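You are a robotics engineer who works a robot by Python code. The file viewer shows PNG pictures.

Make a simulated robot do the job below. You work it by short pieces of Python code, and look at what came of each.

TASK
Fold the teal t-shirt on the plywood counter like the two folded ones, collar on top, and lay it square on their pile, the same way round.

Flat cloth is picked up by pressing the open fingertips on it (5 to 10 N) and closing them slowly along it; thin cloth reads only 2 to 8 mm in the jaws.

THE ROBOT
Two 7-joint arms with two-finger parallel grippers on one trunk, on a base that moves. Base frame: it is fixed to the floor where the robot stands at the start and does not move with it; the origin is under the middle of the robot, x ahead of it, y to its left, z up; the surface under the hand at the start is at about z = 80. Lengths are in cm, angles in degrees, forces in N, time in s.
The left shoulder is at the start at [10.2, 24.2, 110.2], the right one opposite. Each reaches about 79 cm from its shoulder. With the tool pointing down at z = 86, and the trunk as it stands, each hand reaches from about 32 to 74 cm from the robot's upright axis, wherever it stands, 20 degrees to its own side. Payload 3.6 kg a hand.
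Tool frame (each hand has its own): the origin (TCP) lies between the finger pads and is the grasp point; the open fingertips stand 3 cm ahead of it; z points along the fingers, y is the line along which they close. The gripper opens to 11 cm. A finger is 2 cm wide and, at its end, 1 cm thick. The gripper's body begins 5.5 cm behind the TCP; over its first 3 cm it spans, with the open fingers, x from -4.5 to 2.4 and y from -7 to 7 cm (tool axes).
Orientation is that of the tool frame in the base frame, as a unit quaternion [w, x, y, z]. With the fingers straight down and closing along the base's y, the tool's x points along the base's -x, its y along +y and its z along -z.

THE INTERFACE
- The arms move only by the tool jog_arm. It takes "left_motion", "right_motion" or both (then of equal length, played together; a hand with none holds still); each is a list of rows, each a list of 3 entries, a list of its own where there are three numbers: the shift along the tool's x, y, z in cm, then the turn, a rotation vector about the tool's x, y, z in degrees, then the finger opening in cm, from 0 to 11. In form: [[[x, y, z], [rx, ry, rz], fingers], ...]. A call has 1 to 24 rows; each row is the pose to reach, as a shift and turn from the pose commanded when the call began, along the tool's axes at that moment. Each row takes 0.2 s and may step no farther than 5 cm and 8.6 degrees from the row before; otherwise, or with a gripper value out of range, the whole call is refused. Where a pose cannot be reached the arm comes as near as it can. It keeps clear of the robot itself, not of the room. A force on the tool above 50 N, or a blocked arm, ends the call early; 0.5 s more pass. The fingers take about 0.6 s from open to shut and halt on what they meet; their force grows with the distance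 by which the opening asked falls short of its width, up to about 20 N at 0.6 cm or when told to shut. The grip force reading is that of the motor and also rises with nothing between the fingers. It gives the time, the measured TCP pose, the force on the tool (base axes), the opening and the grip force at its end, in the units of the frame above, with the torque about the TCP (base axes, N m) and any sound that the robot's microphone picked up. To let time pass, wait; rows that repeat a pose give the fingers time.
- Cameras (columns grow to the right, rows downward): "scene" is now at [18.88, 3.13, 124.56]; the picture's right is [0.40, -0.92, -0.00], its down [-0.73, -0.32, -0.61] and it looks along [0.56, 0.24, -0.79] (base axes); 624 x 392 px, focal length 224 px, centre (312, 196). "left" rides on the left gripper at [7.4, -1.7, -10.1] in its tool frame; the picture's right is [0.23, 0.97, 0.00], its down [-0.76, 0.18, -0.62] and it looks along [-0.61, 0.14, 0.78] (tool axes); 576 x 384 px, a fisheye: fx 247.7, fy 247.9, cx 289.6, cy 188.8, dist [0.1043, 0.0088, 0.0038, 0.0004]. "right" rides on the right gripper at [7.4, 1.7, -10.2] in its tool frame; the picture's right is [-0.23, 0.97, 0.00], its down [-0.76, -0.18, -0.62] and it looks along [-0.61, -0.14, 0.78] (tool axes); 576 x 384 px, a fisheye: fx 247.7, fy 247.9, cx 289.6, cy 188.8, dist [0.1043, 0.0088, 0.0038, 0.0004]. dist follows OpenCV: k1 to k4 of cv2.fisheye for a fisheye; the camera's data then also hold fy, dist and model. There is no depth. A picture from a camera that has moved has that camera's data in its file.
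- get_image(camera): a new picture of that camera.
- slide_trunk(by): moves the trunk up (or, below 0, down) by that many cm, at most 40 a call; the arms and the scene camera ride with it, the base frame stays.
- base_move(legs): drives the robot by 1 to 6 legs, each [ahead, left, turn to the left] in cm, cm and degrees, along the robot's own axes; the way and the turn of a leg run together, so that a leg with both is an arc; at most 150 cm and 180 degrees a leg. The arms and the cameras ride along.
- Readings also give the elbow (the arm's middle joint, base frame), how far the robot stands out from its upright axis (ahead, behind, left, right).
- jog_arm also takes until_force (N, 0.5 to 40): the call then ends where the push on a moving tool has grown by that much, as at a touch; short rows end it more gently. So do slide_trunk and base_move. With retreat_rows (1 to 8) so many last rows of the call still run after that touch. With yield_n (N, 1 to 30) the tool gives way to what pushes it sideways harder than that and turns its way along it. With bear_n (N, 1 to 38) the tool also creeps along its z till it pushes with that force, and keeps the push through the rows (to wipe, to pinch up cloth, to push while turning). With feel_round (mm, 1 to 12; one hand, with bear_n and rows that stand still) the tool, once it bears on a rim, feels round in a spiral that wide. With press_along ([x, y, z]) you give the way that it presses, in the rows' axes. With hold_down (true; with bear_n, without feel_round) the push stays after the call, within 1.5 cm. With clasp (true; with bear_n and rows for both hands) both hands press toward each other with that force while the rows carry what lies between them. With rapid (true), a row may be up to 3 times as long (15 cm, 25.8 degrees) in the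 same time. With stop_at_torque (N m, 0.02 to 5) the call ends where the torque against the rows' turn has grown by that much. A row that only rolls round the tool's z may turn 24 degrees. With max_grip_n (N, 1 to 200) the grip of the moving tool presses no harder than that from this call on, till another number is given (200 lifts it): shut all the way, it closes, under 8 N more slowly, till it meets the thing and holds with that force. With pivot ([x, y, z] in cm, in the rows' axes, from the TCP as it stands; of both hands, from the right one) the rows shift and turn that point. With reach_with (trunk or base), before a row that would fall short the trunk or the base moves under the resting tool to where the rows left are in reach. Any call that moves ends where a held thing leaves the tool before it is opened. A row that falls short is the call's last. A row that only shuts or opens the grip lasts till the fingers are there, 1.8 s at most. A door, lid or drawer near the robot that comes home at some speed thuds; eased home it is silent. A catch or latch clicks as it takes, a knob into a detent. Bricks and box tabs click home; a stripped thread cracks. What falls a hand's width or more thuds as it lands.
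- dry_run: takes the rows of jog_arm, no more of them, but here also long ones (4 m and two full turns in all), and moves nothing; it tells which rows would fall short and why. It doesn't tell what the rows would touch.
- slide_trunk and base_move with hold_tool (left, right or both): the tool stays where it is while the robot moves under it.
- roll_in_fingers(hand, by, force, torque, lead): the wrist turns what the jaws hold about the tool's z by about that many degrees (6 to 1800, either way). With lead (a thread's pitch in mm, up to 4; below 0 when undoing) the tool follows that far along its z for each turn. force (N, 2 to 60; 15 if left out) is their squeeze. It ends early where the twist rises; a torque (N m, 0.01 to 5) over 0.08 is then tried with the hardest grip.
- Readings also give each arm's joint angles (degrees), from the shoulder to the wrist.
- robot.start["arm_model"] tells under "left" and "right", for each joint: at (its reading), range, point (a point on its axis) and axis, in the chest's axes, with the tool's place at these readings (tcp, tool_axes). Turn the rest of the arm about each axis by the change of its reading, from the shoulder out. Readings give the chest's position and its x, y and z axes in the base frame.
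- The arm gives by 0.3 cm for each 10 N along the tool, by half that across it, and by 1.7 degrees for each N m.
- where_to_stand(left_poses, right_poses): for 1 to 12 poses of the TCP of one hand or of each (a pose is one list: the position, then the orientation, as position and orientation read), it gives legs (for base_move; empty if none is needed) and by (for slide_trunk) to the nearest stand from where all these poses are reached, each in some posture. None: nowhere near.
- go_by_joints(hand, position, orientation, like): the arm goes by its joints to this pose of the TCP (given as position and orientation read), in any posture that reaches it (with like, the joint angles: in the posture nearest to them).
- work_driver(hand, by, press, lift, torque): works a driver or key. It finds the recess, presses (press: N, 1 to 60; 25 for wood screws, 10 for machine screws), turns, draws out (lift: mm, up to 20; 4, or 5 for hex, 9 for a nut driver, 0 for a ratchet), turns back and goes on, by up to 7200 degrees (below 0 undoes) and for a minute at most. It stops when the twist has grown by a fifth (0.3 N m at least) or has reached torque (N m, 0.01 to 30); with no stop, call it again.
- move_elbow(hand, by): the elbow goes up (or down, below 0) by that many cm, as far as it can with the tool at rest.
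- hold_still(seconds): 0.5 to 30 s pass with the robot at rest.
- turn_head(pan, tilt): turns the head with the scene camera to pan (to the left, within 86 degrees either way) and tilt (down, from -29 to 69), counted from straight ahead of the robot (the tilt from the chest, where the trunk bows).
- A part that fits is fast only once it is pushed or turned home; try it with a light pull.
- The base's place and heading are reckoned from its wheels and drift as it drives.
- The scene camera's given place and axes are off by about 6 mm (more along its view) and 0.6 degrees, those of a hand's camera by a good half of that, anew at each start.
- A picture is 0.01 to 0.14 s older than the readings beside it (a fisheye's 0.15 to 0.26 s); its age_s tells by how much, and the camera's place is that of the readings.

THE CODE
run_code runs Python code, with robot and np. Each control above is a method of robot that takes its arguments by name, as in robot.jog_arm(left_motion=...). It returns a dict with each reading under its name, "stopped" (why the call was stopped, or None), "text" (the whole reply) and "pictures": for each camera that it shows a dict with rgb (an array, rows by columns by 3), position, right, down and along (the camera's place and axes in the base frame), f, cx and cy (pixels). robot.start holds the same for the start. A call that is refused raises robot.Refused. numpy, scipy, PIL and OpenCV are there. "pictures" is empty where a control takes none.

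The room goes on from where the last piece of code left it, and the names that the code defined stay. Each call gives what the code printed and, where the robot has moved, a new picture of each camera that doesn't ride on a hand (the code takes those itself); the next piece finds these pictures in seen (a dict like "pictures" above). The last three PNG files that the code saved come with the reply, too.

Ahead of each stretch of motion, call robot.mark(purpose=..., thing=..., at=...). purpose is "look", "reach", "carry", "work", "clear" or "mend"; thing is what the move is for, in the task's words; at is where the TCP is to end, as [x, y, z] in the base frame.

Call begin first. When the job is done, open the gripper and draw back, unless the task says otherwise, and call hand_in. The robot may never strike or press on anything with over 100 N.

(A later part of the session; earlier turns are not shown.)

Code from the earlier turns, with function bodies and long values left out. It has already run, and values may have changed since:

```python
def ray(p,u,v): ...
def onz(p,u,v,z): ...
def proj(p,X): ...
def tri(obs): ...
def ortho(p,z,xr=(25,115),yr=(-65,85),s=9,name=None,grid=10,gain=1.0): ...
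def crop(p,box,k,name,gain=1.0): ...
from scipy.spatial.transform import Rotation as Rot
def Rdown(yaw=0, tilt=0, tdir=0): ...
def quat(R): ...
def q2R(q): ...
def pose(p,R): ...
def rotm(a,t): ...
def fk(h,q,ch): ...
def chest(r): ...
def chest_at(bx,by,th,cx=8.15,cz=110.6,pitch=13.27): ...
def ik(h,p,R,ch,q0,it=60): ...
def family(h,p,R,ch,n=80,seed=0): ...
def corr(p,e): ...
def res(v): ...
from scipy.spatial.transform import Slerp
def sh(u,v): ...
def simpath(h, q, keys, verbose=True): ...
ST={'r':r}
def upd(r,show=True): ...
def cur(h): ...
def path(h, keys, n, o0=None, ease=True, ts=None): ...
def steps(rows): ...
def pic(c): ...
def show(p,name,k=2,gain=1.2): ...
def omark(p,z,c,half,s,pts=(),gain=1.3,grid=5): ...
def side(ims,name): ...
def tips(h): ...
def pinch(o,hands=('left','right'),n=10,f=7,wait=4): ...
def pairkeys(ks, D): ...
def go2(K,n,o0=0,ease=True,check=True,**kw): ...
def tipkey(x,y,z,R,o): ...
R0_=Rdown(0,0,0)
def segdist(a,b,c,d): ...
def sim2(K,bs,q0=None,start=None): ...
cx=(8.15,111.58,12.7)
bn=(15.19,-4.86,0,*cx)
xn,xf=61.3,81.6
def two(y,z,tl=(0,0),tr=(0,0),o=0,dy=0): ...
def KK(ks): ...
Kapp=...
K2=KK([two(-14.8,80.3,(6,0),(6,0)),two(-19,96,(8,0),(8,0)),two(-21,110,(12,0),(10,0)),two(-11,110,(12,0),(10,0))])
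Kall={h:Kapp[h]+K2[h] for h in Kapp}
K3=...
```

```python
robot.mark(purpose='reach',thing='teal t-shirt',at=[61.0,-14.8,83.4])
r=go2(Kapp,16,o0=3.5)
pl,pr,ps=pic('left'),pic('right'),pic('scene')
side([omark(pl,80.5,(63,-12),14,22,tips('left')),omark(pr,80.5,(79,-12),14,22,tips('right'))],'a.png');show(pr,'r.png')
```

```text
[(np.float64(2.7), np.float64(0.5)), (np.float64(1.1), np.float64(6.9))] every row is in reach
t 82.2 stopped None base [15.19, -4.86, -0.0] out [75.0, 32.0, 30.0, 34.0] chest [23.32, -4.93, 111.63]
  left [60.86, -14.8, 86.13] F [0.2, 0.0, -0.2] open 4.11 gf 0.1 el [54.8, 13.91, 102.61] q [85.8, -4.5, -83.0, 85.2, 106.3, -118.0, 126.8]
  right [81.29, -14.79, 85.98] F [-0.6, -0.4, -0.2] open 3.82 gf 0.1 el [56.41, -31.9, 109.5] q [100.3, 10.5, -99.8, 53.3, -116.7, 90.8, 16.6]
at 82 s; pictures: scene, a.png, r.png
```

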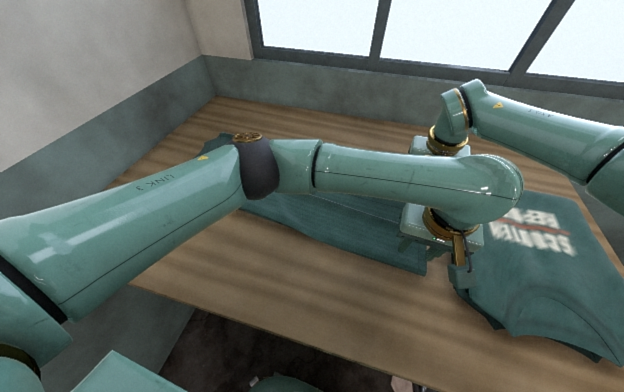

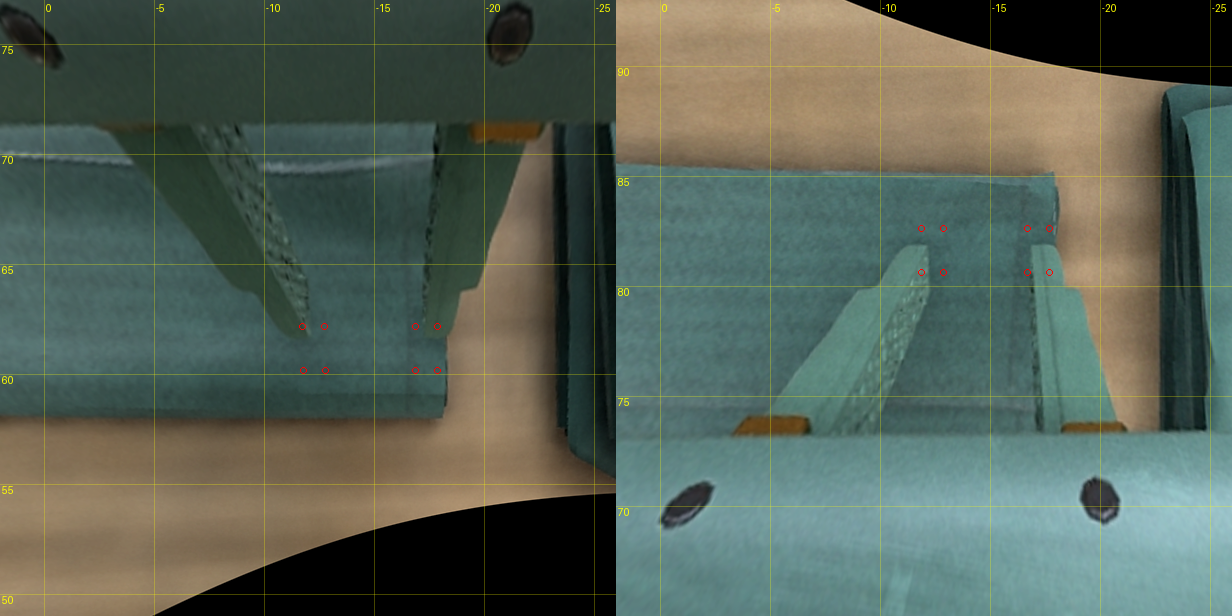

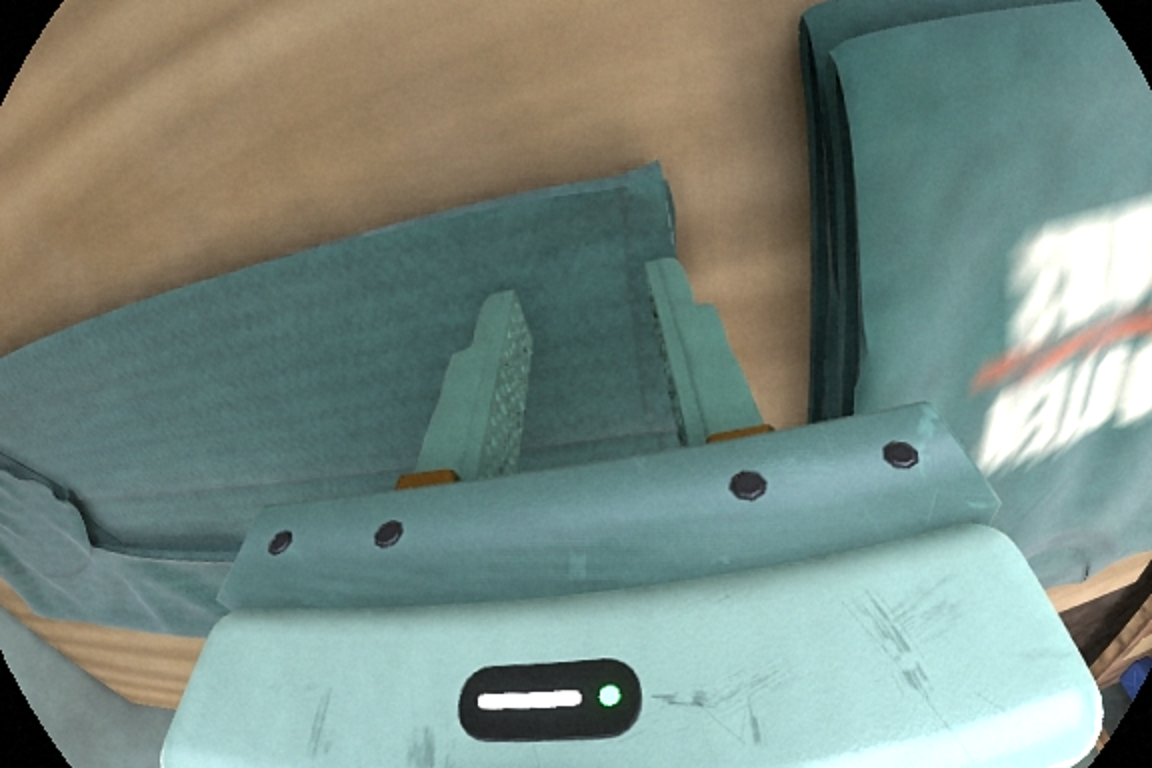

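```python
K={'left':[tipkey(xn,-15.1,82,Rdown(0,5,0),4),tipkey(xn,-15.1,79.9,Rdown(0,5,0),4)],'right':[tipkey(xf,-15.0,82.1,Rdown(-180,5,0),4),tipkey(xf,-15.0,80.1,Rdown(-180,5,0),4)]}
go2(K,7,o0=4,ease=False,until_force=3)
robot.mark(purpose='work',thing='teal t-shirt',at=[61.0,-15.1,83.5])
r=pinch(4,n=8,wait=3)
pl,pr,ps=pic('left'),pic('right'),pic('scene');show(pl,'l.png',gain=1.5);show(pr,'r.png')
```

```text
[(np.float64(0.5), np.float64(0.4)), (np.float64(0.5), np.float64(0.4))] every row is in reach
t 84.2 stopped stopped in row 7 (right hand): the force on the tool changed by as much as was asked; the commanded pose now lies on the row's line, as far along as the tool got base [15.19, -4.86, -0.0] out [75.0, 32.0, 30.0, 34.0] chest [23.24, -4.92, 111.6]
  left [61.09, -15.1, 83.56] F [0.2, -0.2, 1.6] open 4.02 gf 0.1 el [54.3, 13.4, 101.11] q [82.9, -5.5, -83.8, 81.7, 102.8, -115.7, 123.0]
  right [81.33, -15.04, 83.77] F [-0.1, -0.6, 1.6] open 3.82 gf 0.1 el [56.29, -31.49, 108.09] q [97.9, 9.6, -99.8, 50.5, -116.4, 89.0, 15.6]
t 93.0 stopped None base [15.19, -4.86, -0.0] out [75.0, 32.0, 30.0, 34.0] chest [23.2, -4.9, 111.62]
  left [61.06, -15.16, 83.45] F [0.1, 0.5, 7.3] open 0.42 gf 19.8 el [54.2, 13.21, 101.2] q [82.9, -5.8, -84.1, 81.2, 102.9, -115.7, 122.7]
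  right [81.33, -14.98, 83.65] F [0.6, 0.1, 6.9] open 0.62 gf 9.0 el [56.31, -31.39, 108.1] q [97.7, 9.6, -100.0, 50.7, -116.8, 88.7, 16.4]
at 93 s; pictures: scene, l.png, r.png
```

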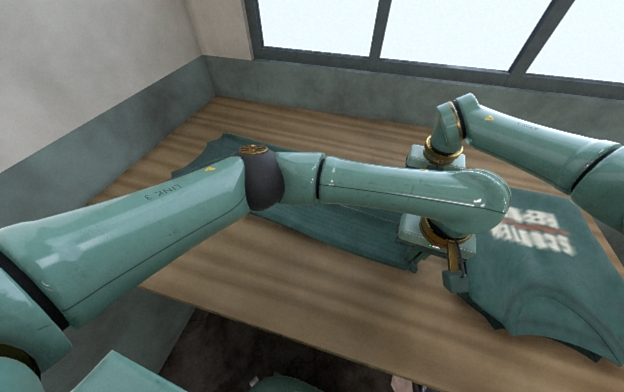

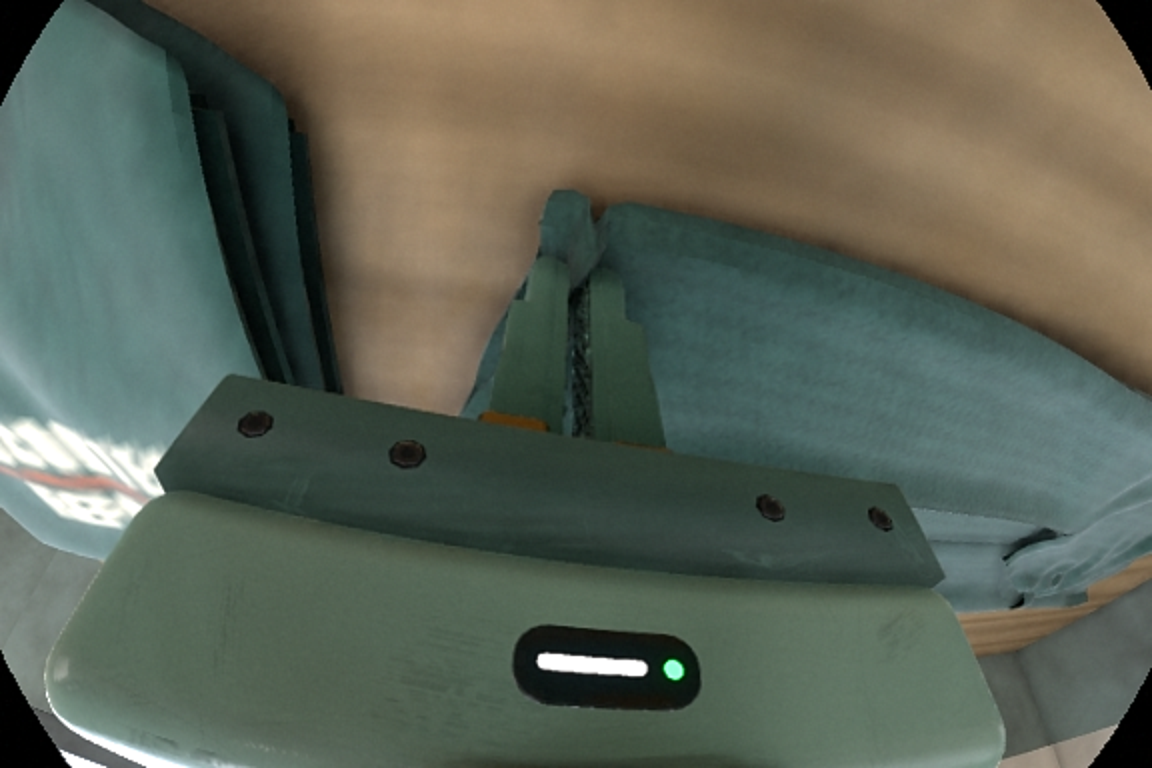

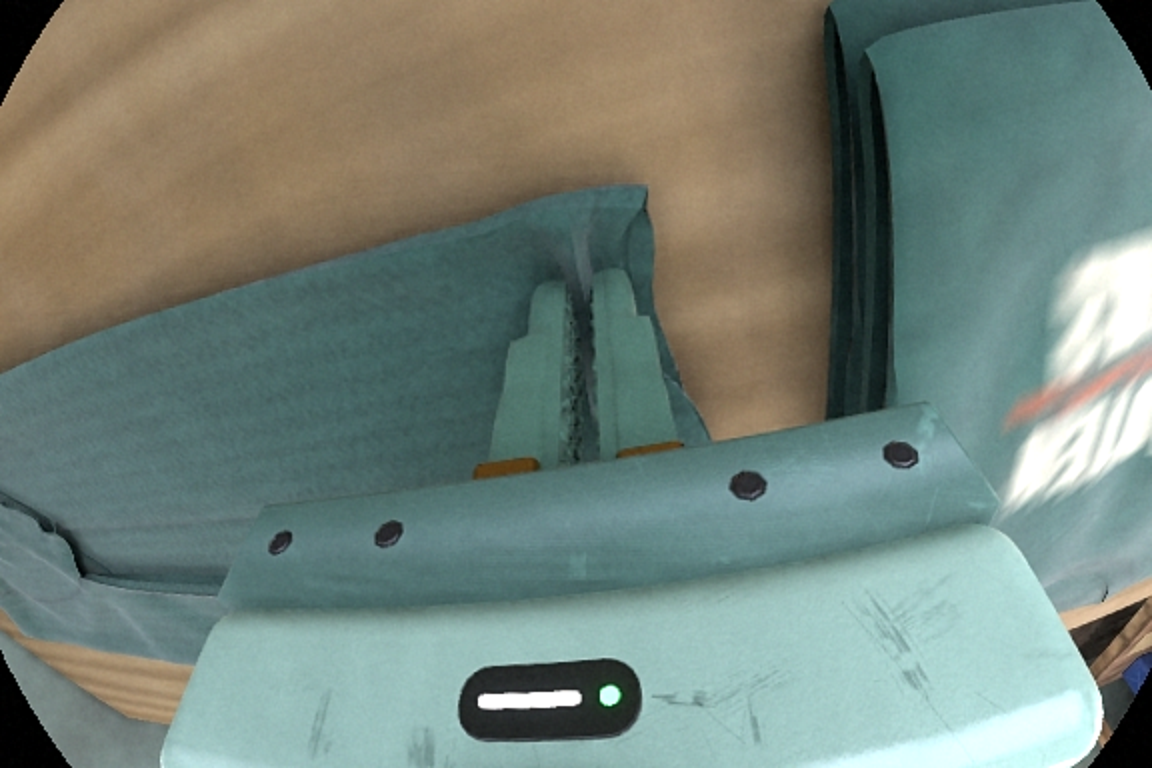

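```python
K=KK([two(-16,86,(6,0),(6,0)),two(-19.5,97,(8,0),(8,0)),two(-21,110,(12,0),(10,0))])
robot.mark(purpose='work',thing='teal t-shirt',at=[float(v) for v in K['left'][-1][0]])
r=go2(K,16)
pl,pr,ps=pic('left'),pic('right'),pic('scene');show(pl,'l.png',gain=1.5);show(pr,'r.png')
ortho(ps,80.6,xr=(45,100),yr=(-55,60),s=11,name='s.png',gain=1.4)
```

```text
[(np.float64(2.3), np.float64(0.7)), (np.float64(2.3), np.float64(0.4))] every row is in reach
t 96.5 stopped None base [15.19, -4.86, -0.0] out [74.0, 32.0, 31.0, 36.0] chest [23.28, -4.94, 111.65]
  left [60.77, -20.93, 112.63] F [0.4, 0.2, -0.8] open 0.42 gf 20.0 el [51.39, 5.91, 122.1] q [123.5, -20.0, -73.5, 59.8, 140.5, -134.3, 131.3]
  right [81.4, -21.12, 112.55] F [-0.5, -0.5, -0.4] open 0.6 gf 9.1 el [53.3, -33.99, 124.2] q [128.4, 14.3, -103.2, 47.5, -110.5, 115.6, -6.8]
at 97 s; pictures: scene, l.png, r.png, s.png
```

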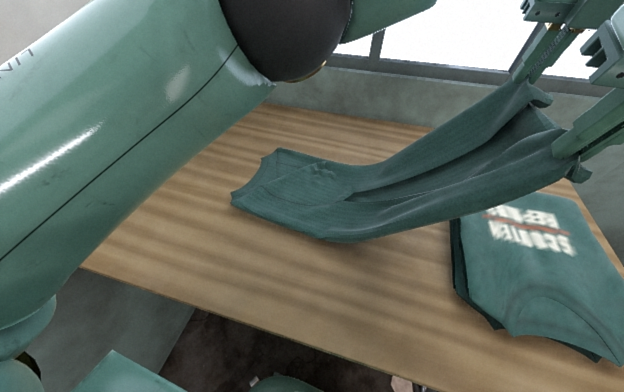

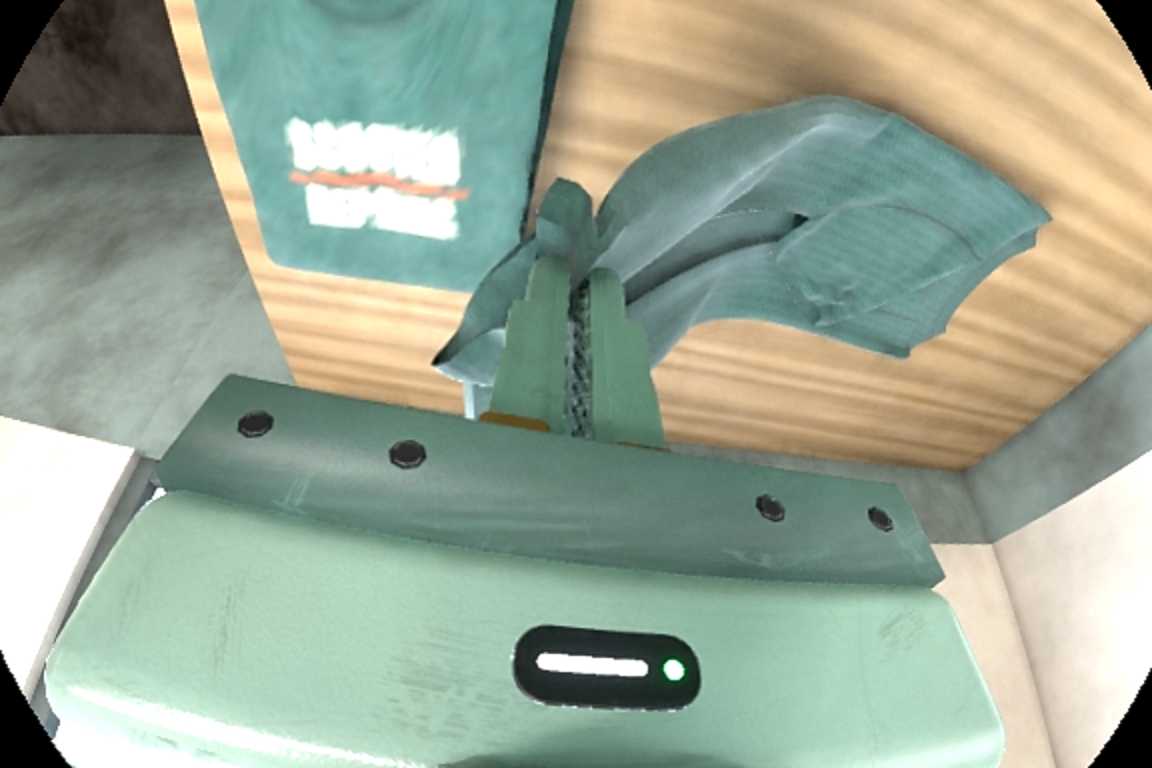

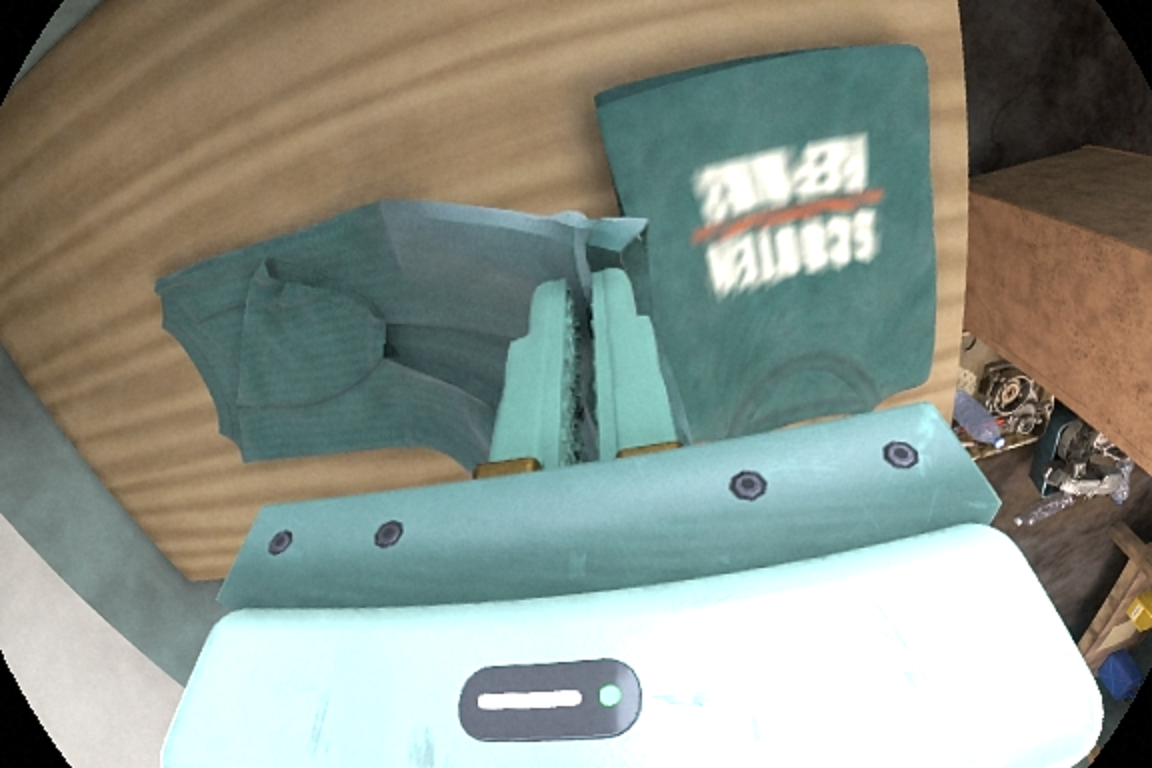

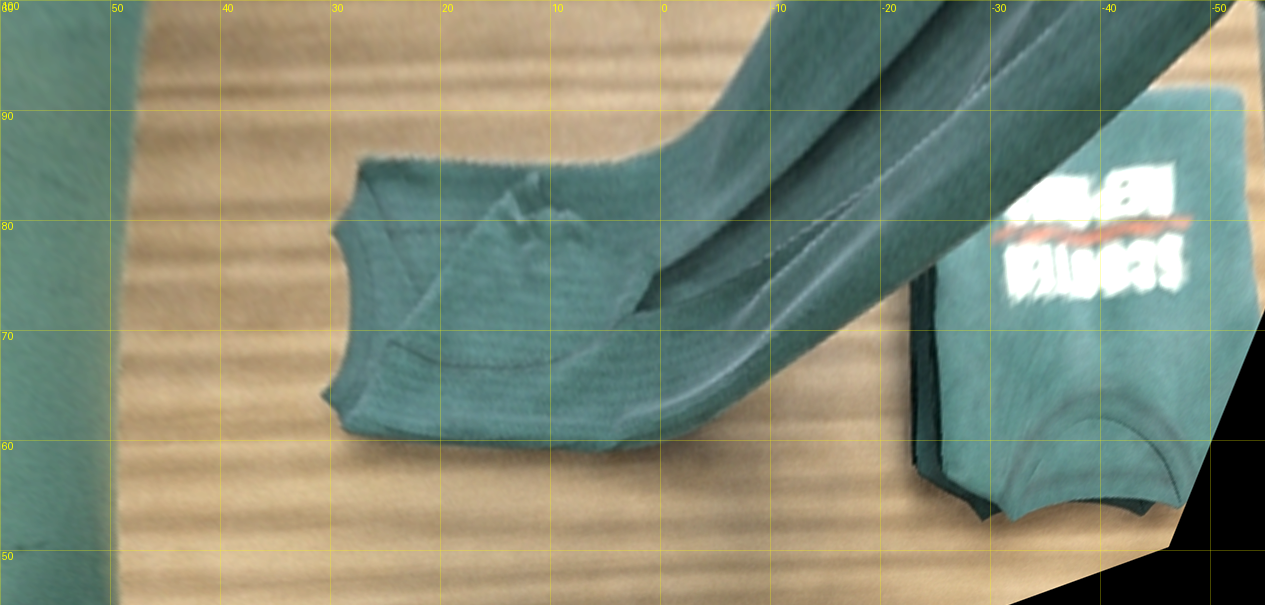

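```python
xn,xf=61.0,82.0
K=KK([two(-23,115,(14,-50),(13,0)),two(-17,113.5,(12,-30),(13,0)),two(-10,110,(12,0),(12,0))])
robot.mark(purpose='work',thing='teal t-shirt',at=[float(v) for v in K['left'][-1][0]])
r=go2(K,14)
pl,pr,ps=pic('left'),pic('right'),pic('scene');show(pl,'l.png',gain=1.2);show(pr,'r.png')
side([ortho(p,80.6,xr=(45,100),yr=(-30,40),s=8,gain=1.3) for p in (pl,pr)],'s.png')
```

```text
[(np.float64(2.1), np.float64(3.2)), (np.float64(2.2), np.float64(1.1))] every row is in reach
t 100.4 stopped None base [15.19, -4.86, -0.0] out [73.0, 32.0, 30.0, 30.0] chest [23.29, -4.95, 111.76]
  left [60.45, -10.03, 112.92] F [0.3, -0.2, -0.6] open 0.42 gf 20.1 el [54.42, 17.5, 122.4] q [121.6, 1.9, -73.7, 87.8, 147.3, -135.1, 138.2]
  right [81.45, -10.0, 112.89] F [0.1, -0.3, -0.3] open 0.6 gf 8.6 el [53.59, -24.6, 123.7] q [127.1, -3.0, -101.9, 33.8, -110.5, 114.4, -1.5]
at 101 s; pictures: scene, l.png, r.png, s.png
```

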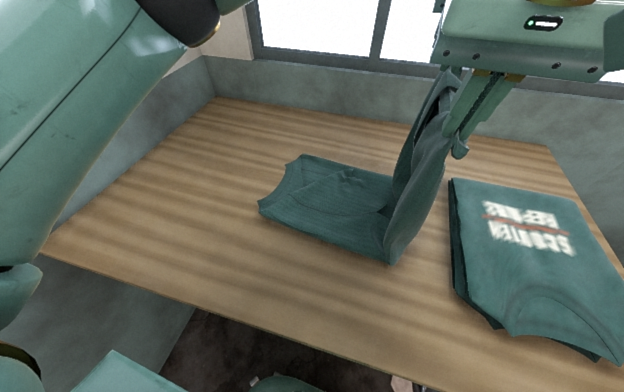

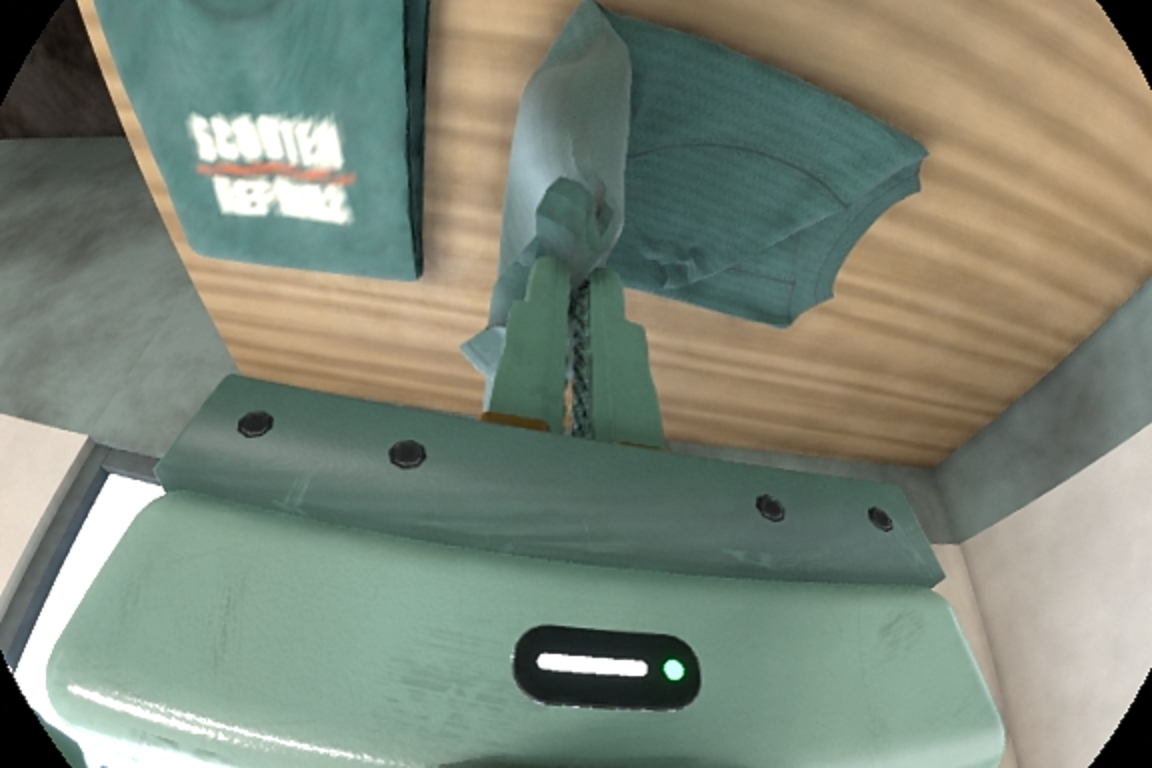

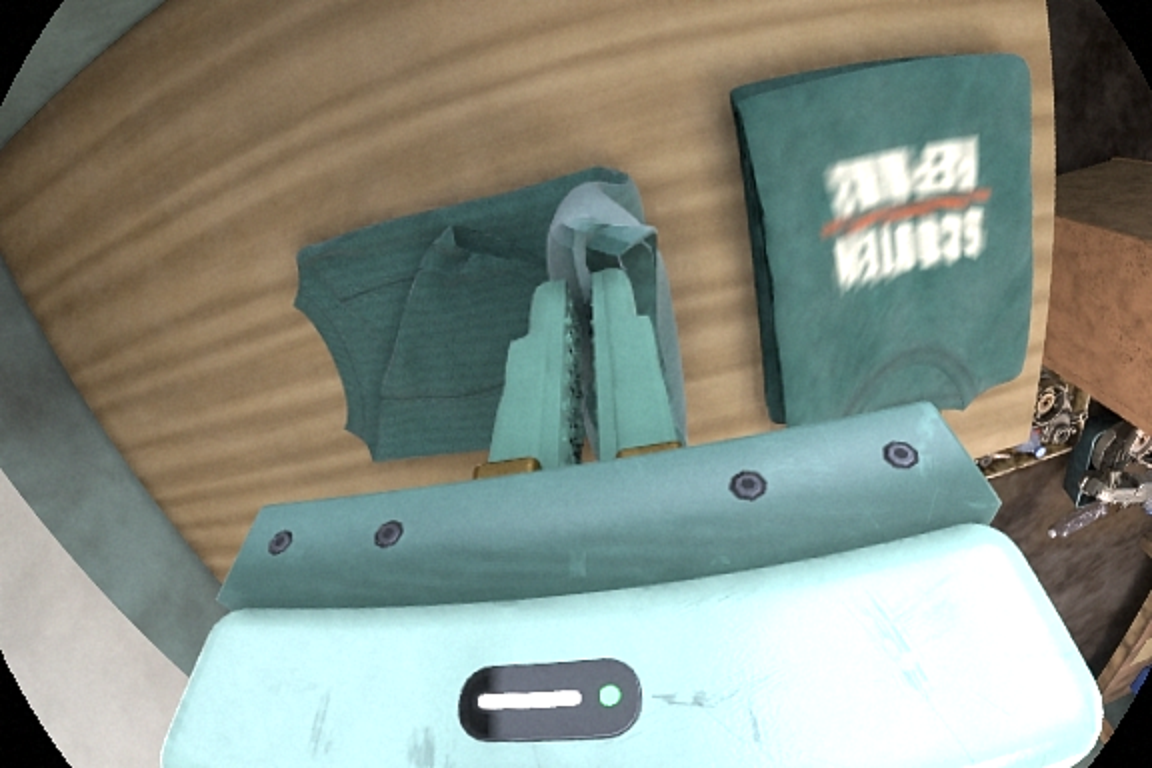

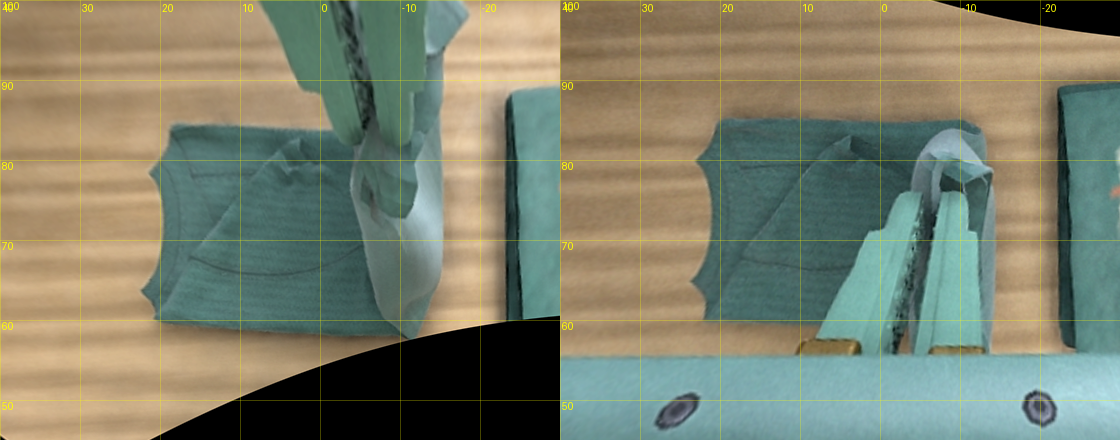

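```python
for b in ((22.5,5,2),(23,5,3),(22,6,0)):
    print(b)
    K3=KK([two(-10,110,(12,0),(12,0)),two(9,94,(15,-60),(10,0)),two(16,83,(25,-80),(12,0)),two(21,83.5,(10,-80),(18,15)),two(5,90,(0,0),(10,0)),two(-11.5,80.6,(5,0),(5,0))])
    qq,pv=sim2(K3,[bn,(*b,*cx)])
```

```text
(22.5, 5, 2)
0 L [ 128.  -18.  -74.   76.  147. -131.  143.] 0.0 R [ 133.   30. -100.   81. -112.  113.   15.] 0.0 gap 11.7 elY 18 elz 124 125
1 L [  90.   25.  -69.  129.  122. -120.  139.] 0.0 R [ 113.    3.  -98.   68. -117.  100.   37.] 0.0 gap 16.0 elY 41 elz 106 117
2 L [  53.   44.  -53.  133.  100. -104.  104.] 0.0 R [ 100.  -12. -101.   52. -123.   90.   41.] 0.0 gap 19.7 elY 50 elz 94 109
3 L [  66.   47.  -62.  132.  112. -118.  115.] 0.0 R [  99.  -17. -100.   48. -126.   84.   47.] 0.0 gap 15.8 elY 51 elz 98 109
4 L [  93.   10.  -80.  113.  130. -127.  144.] 0.0 R [ 110.   10. -100.   77. -119.   95.   40.] 0.0 gap 15.1 elY 49 elz 107 115
5 L [  78.  -19.  -84.   79.  101. -122.  135.] 0.0 R [ 101.   33. -104.   85. -119.   86.   31.] 0.0 gap 15.4 elY 31 elz 100 110
(23, 5, 3)
0 L [ 128.  -19.  -73.   76.  147. -131.  143.] 0.0 R [ 134.   32. -100.   84. -112.  114.   16.] 0.0 gap 11.8 elY 18 elz 124 125
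1 L [  91.   24.  -70.  129.  122. -120.  140.] 0.0 R [ 114.    5.  -98.   72. -118.  100.   39.] 0.0 gap 16.3 elY 41 elz 106 117
2 L [  53.   43.  -54.  133.  100. -104.  104.] 0.0 R [ 101.   -9. -101.   56. -124.   90.   44.] 0.0 gap 19.8 elY 50 elz 94 109
3 L [  66.   45.  -63.  132.  112. -118.  115.] 0.0 R [  99.  -14. -100.   53. -127.   84.   50.] 0.0 gap 15.9 elY 51 elz 98 109
4 L [  93.    9.  -80.  112.  129. -127.  144.] 0.0 R [ 110.   12. -100.   80. -120.   96.   42.] 0.0 gap 15.4 elY 49 elz 107 115
5 L [  78.  -21.  -85.   79.  101. -122.  135.] 0.0 R [ 102.   35. -104.   88. -120.   86.   32.] 0.0 gap 15.7 elY 31 elz 100 110
(22, 6, 0)
0 L [ 128.  -18.  -74.   75.  147. -132.  144.] 0.0 R [ 133.   27.  -99.   78. -111.  113.   12.] 0.0 gap 11.5 elY 18 elz 124 125
1 L [  91.   26.  -70.  129.  122. -120.  140.] 0.0 R [ 113.    0.  -98.   65. -117.  100.   34.] 0.0 gap 15.3 elY 41 elz 106 116
2 L [  54.   45.  -54.  134.   99. -102.  105.] 0.0 R [ 100.  -14. -101.   48. -122.   89.   38.] 0.0 gap 19.3 elY 51 elz 95 109
3 L [  66.   48.  -62.  133.  111. -117.  116.] 0.0 R [  99.  -19. -100.   45. -125.   83.   44.] 0.0 gap 15.7 elY 51 elz 99 109
4 L [  93.   11.  -80.  112.  129. -126.  144.] 0.0 R [ 110.    8. -100.   73. -119.   95.   37.] 0.0 gap 14.7 elY 50 elz 107 114
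5 L [  79.  -19.  -84.   78.  101. -122.  135.] 0.0 R [ 101.   30. -104.   82. -118.   86.   27.] 0.0 gap 15.0 elY 31 elz 100 110
at 101 s; pictures: none, as the robot has not moved
```

```python
robot.mark(purpose='work',thing='teal t-shirt',at=[61.0,13.0,90.5])
r=upd(robot.base_move(legs=[[7.4,9.8,2]],hold_tool='both'))
K=KK([two(0,105.5,(10,-20),(11,0)),two(8,96.5,(15,-60),(10,0)),two(13.2,88,(22,-80),(11,0))])
r=go2(K,16)
pl,pr,ps=pic('left'),pic('right'),pic('scene');show(pl,'l.png',gain=1.2);show(pr,'r.png')
side([ortho(p,81,xr=(45,100),yr=(-25,35),s=7.5,gain=1.3) for p in (pl,pr,ps)],'s.png')
```

```text
t 104.3 stopped None base [22.63, 5.04, 1.7] out [66.0, 30.0, 31.0, 44.0] chest [30.59, 5.27, 111.52]
  left [60.41, -10.16, 112.95] F [0.1, -0.1, -0.5] open 0.42 gf 20.2 el [57.59, 17.89, 124.51] q [128.8, -18.2, -74.5, 75.7, 147.5, -130.0, 142.0]
  right [81.45, -10.14, 112.95] F [-0.7, -0.3, -0.7] open 0.6 gf 8.5 el [58.4, -31.09, 125.3] q [133.4, 30.0, -99.5, 81.3, -111.4, 113.1, 15.4]
[(np.float64(2.7), np.float64(2.4)), (np.float64(2.6), np.float64(0.3))] every row is in reach
t 108.2 stopped None base [22.63, 5.04, 1.7] out [66.0, 30.0, 49.0, 30.0] chest [30.59, 5.31, 111.54]
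  left [60.74, 14.3, 90.75] F [0.4, -0.1, 0.7] open 0.4 gf 19.8 el [53.6, 47.58, 97.8] q [68.7, 38.2, -59.6, 133.8, 109.9, -111.2, 119.5]
  right [81.46, 13.22, 90.88] F [-0.6, -0.6, -0.9] open 0.6 gf 8.4 el [63.78, -11.98, 112.79] q [106.6, -5.5, -100.2, 60.2, -119.6, 93.9, 40.1]
at 108 s; pictures: scene, l.png, r.png, s.png
```

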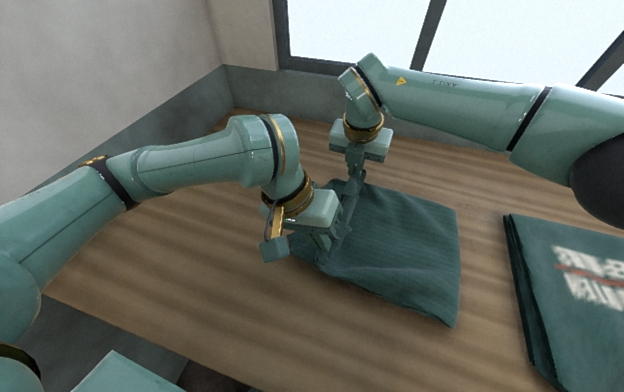

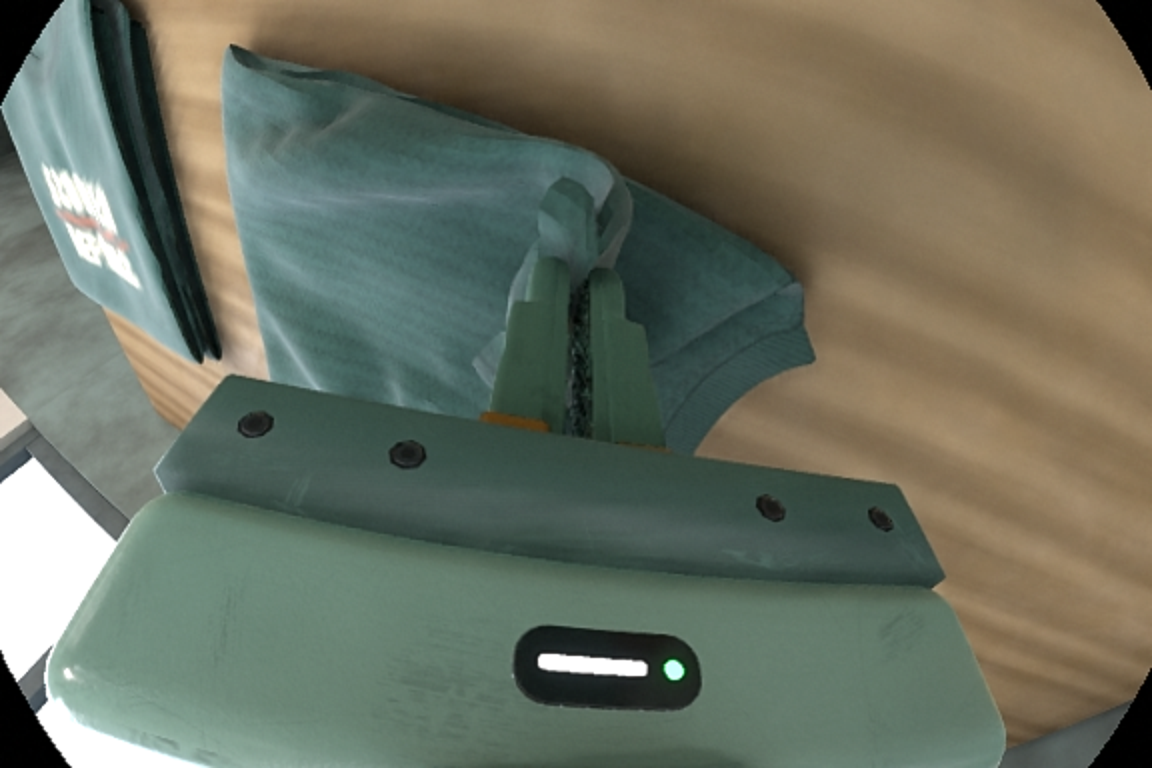

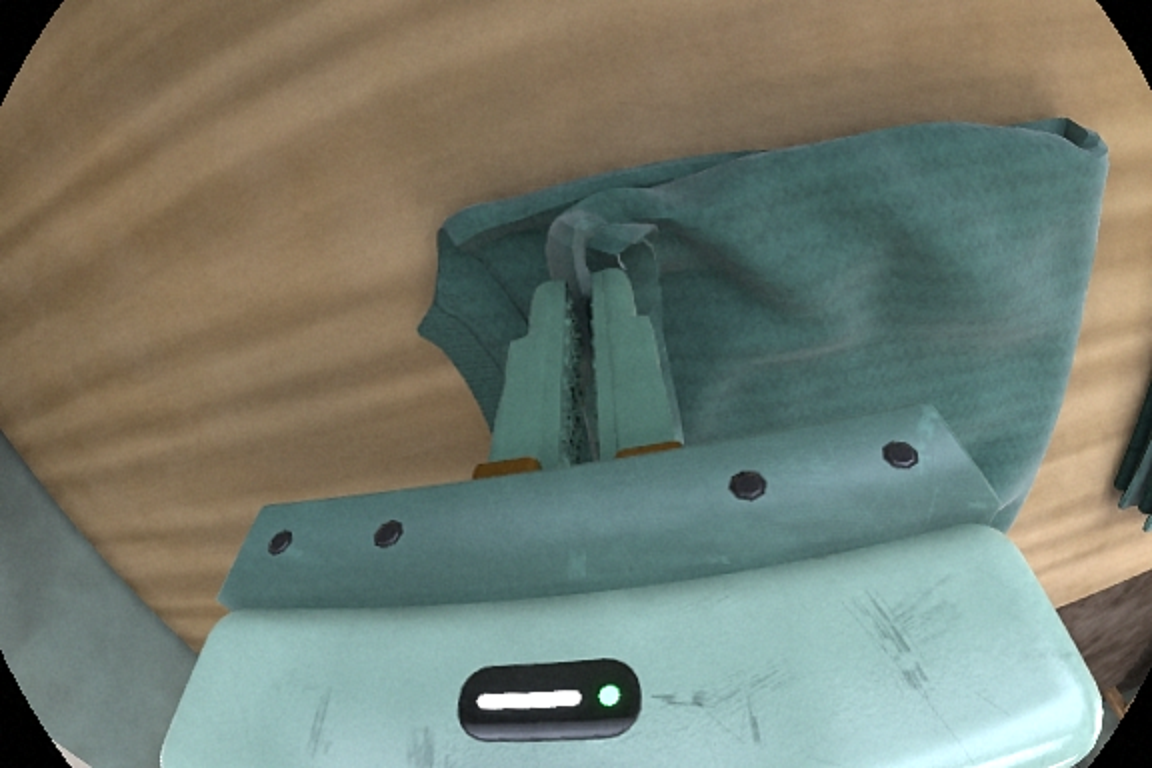

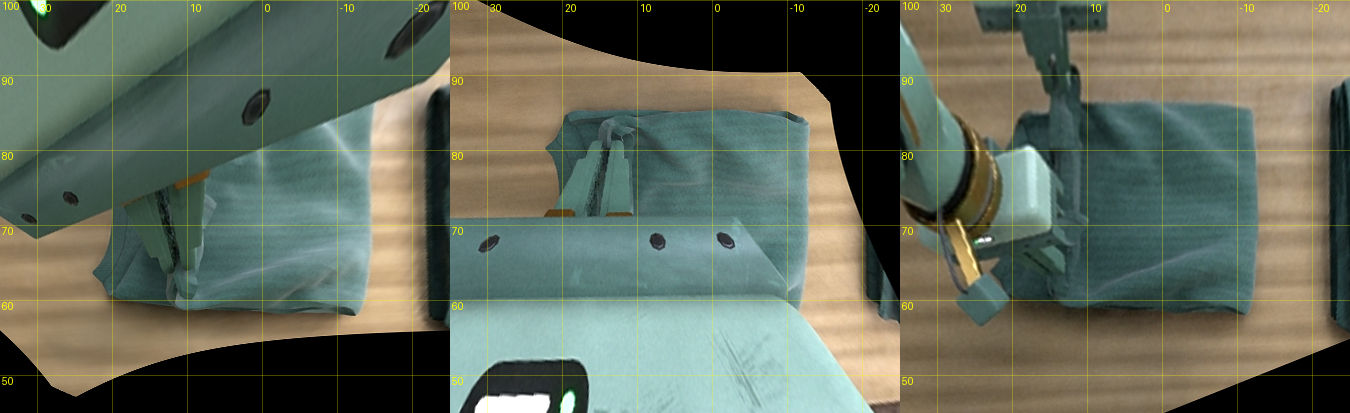

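```python
K=KK([two(15.8,83.0,(25,-80),(12,0)),two(16.0,83.0,(22,-80),(12,0),3.5),two(21.3,82.9,(8,-70),(17,10),3.5),two(21.5,89,(5,0),(18,10),4)])
robot.mark(purpose='work',thing='teal t-shirt',at=[61.0,17.0,85.7])
r=go2(K,18,ts=[0,5,8.5,14,18],ease=False)
pl,pr,ps=pic('left'),pic('right'),pic('scene');show(pl,'l.png',gain=1.2);show(pr,'r.png')
side([ortho(p,81.5,xr=(50,95),yr=(-20,30),s=9,gain=1.3) for p in (pl,pr,ps)],'s.png')
```

```text
[(np.float64(2.2), np.float64(2.6)), (np.float64(2.2), np.float64(1.0))] every row is in reach
t 112.6 stopped None base [22.63, 5.04, 1.7] out [65.0, 30.0, 50.0, 31.0] chest [30.56, 5.3, 111.61]
  left [60.79, 21.54, 92.0] F [0.2, 0.1, -0.1] open 3.84 gf 0.0 el [54.89, 49.49, 104.69] q [85.2, 42.9, -71.9, 134.6, 126.5, -129.0, 132.4]
  right [81.09, 21.34, 91.9] F [-0.5, -0.4, -0.3] open 4.11 gf 0.0 el [61.31, -4.99, 112.4] q [105.9, -19.0, -99.6, 46.9, -122.3, 89.1, 43.6]
at 113 s; pictures: scene, l.png, r.png, s.png
```

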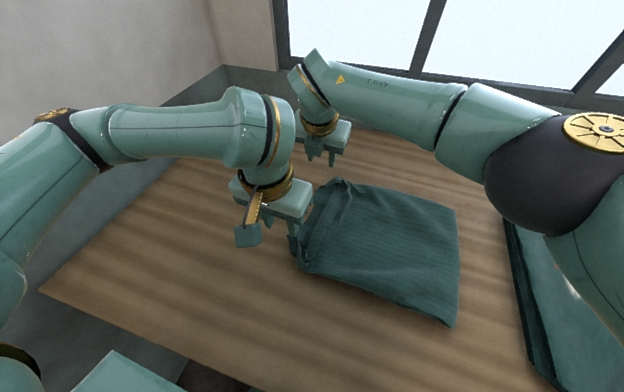

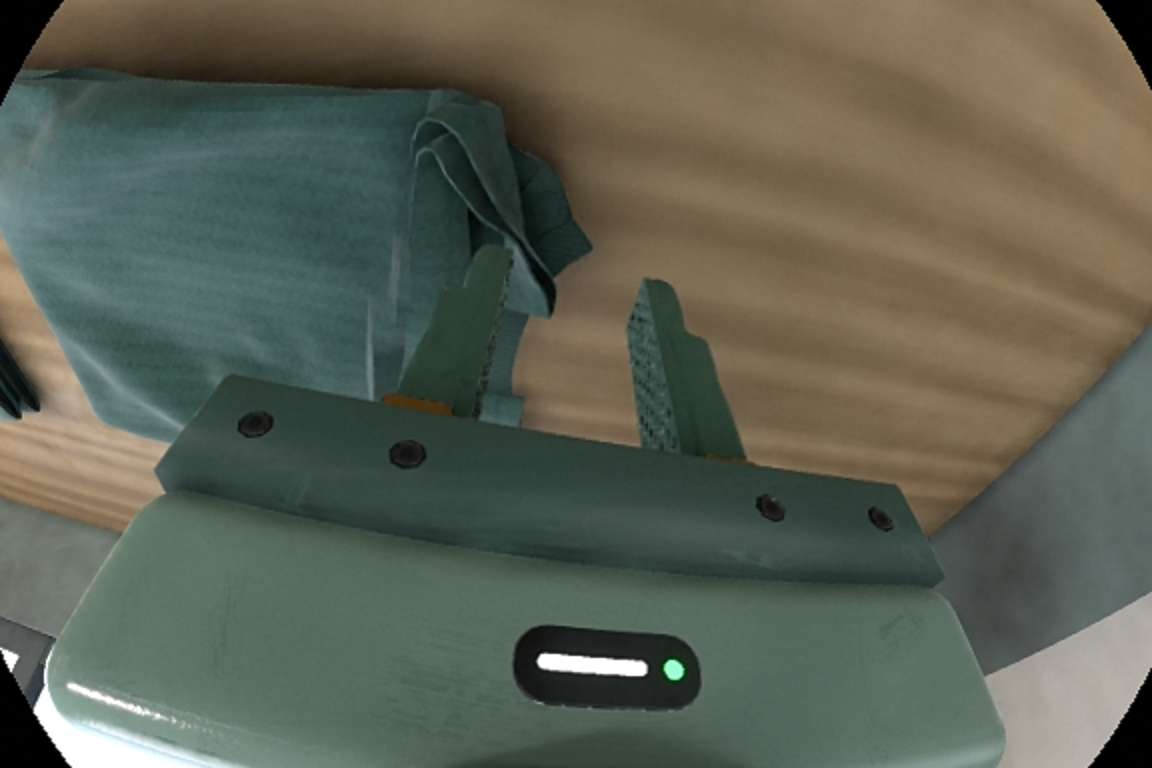

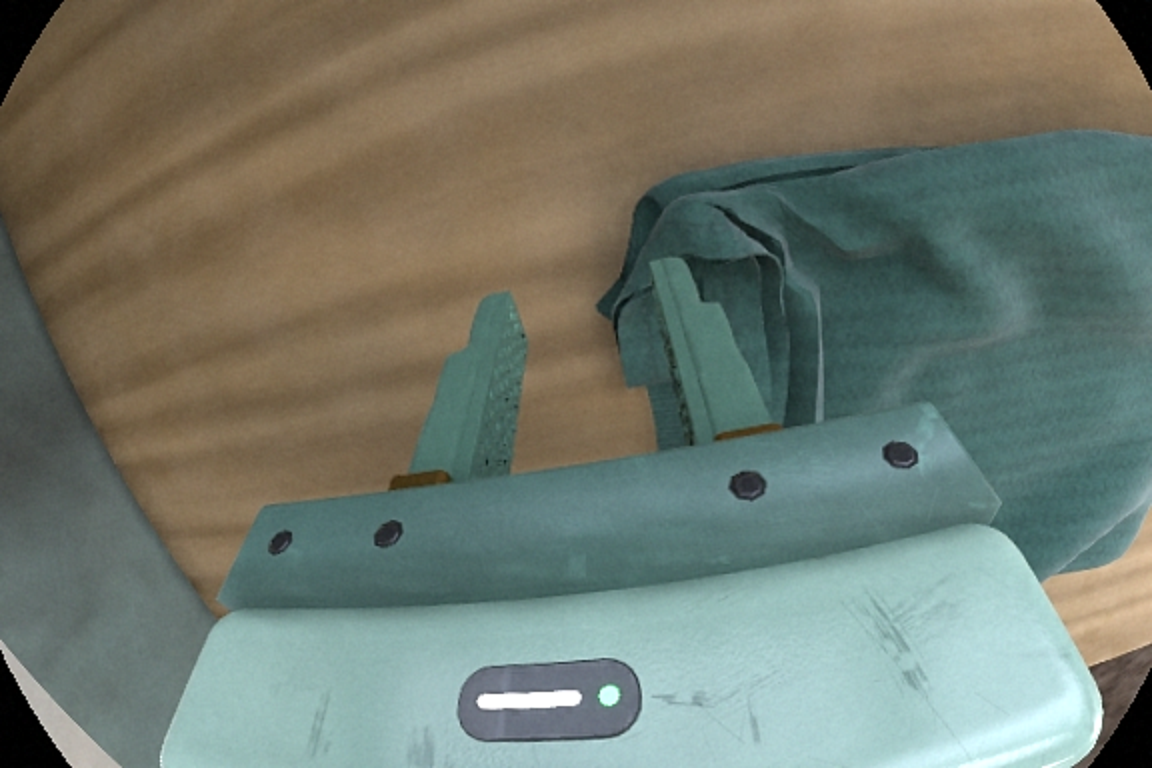

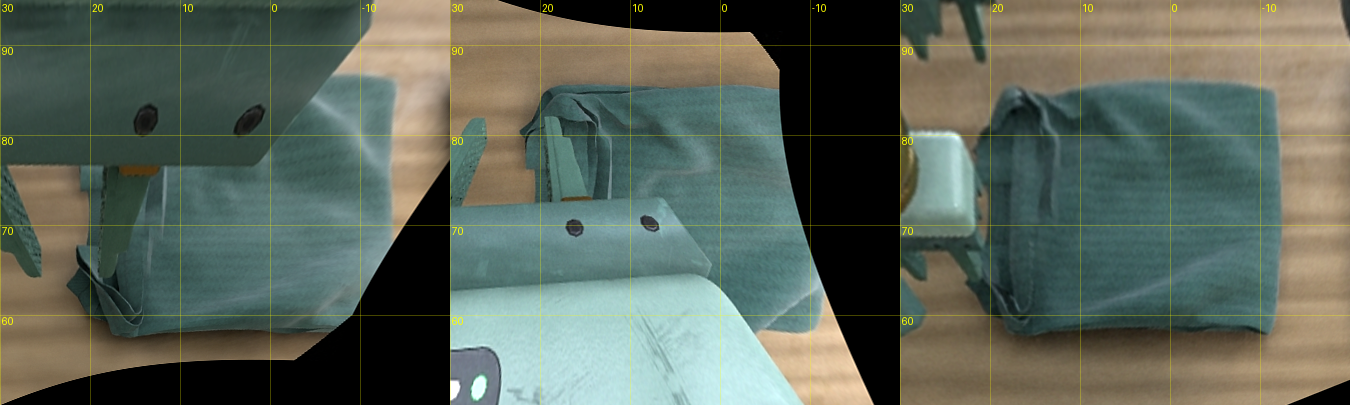

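```python
xn,xf=61.4,81.8
K=KK([two(5,89.5,(3,0),(10,0),4.5),two(-7.5,87.5,(3,0),(5,20),4.5),two(-11.0,84.8,(3,60),(6,60),4.5)])
robot.mark(purpose='reach',thing='folded teal t-shirt',at=[61.4,-11.2,84.0])
r=go2(K,14,o0=4)
pl,pr,ps=pic('left'),pic('right'),pic('scene');show(pl,'l.png',gain=1.2);show(pr,'r.png')
PH=(pl,pr,ps)
side([omark(pl,81.3,(63,-12),14,22,tips('left')),omark(pr,81.3,(79,-12),14,22,tips('right'))],'a.png')
```

```text
[(np.float64(3.0), np.float64(1.5)), (np.float64(3.0), np.float64(2.1))] every row is in reach
t 115.9 stopped None base [22.63, 5.04, 1.7] out [68.0, 30.0, 31.0, 47.0] chest [30.59, 5.27, 111.58]
  left [61.31, -11.21, 87.8] F [0.0, 0.3, -0.1] open 4.44 gf 0.0 el [59.21, 16.71, 103.48] q [86.0, -20.7, -82.9, 75.8, 114.9, -126.2, 136.8]
  right [81.58, -11.33, 87.86] F [0.0, -0.3, -0.2] open 4.41 gf 0.1 el [60.79, -33.69, 111.69] q [104.9, 35.5, -101.5, 86.4, -112.5, 87.9, 26.5]
at 116 s; pictures: scene, l.png, r.png, a.png
```

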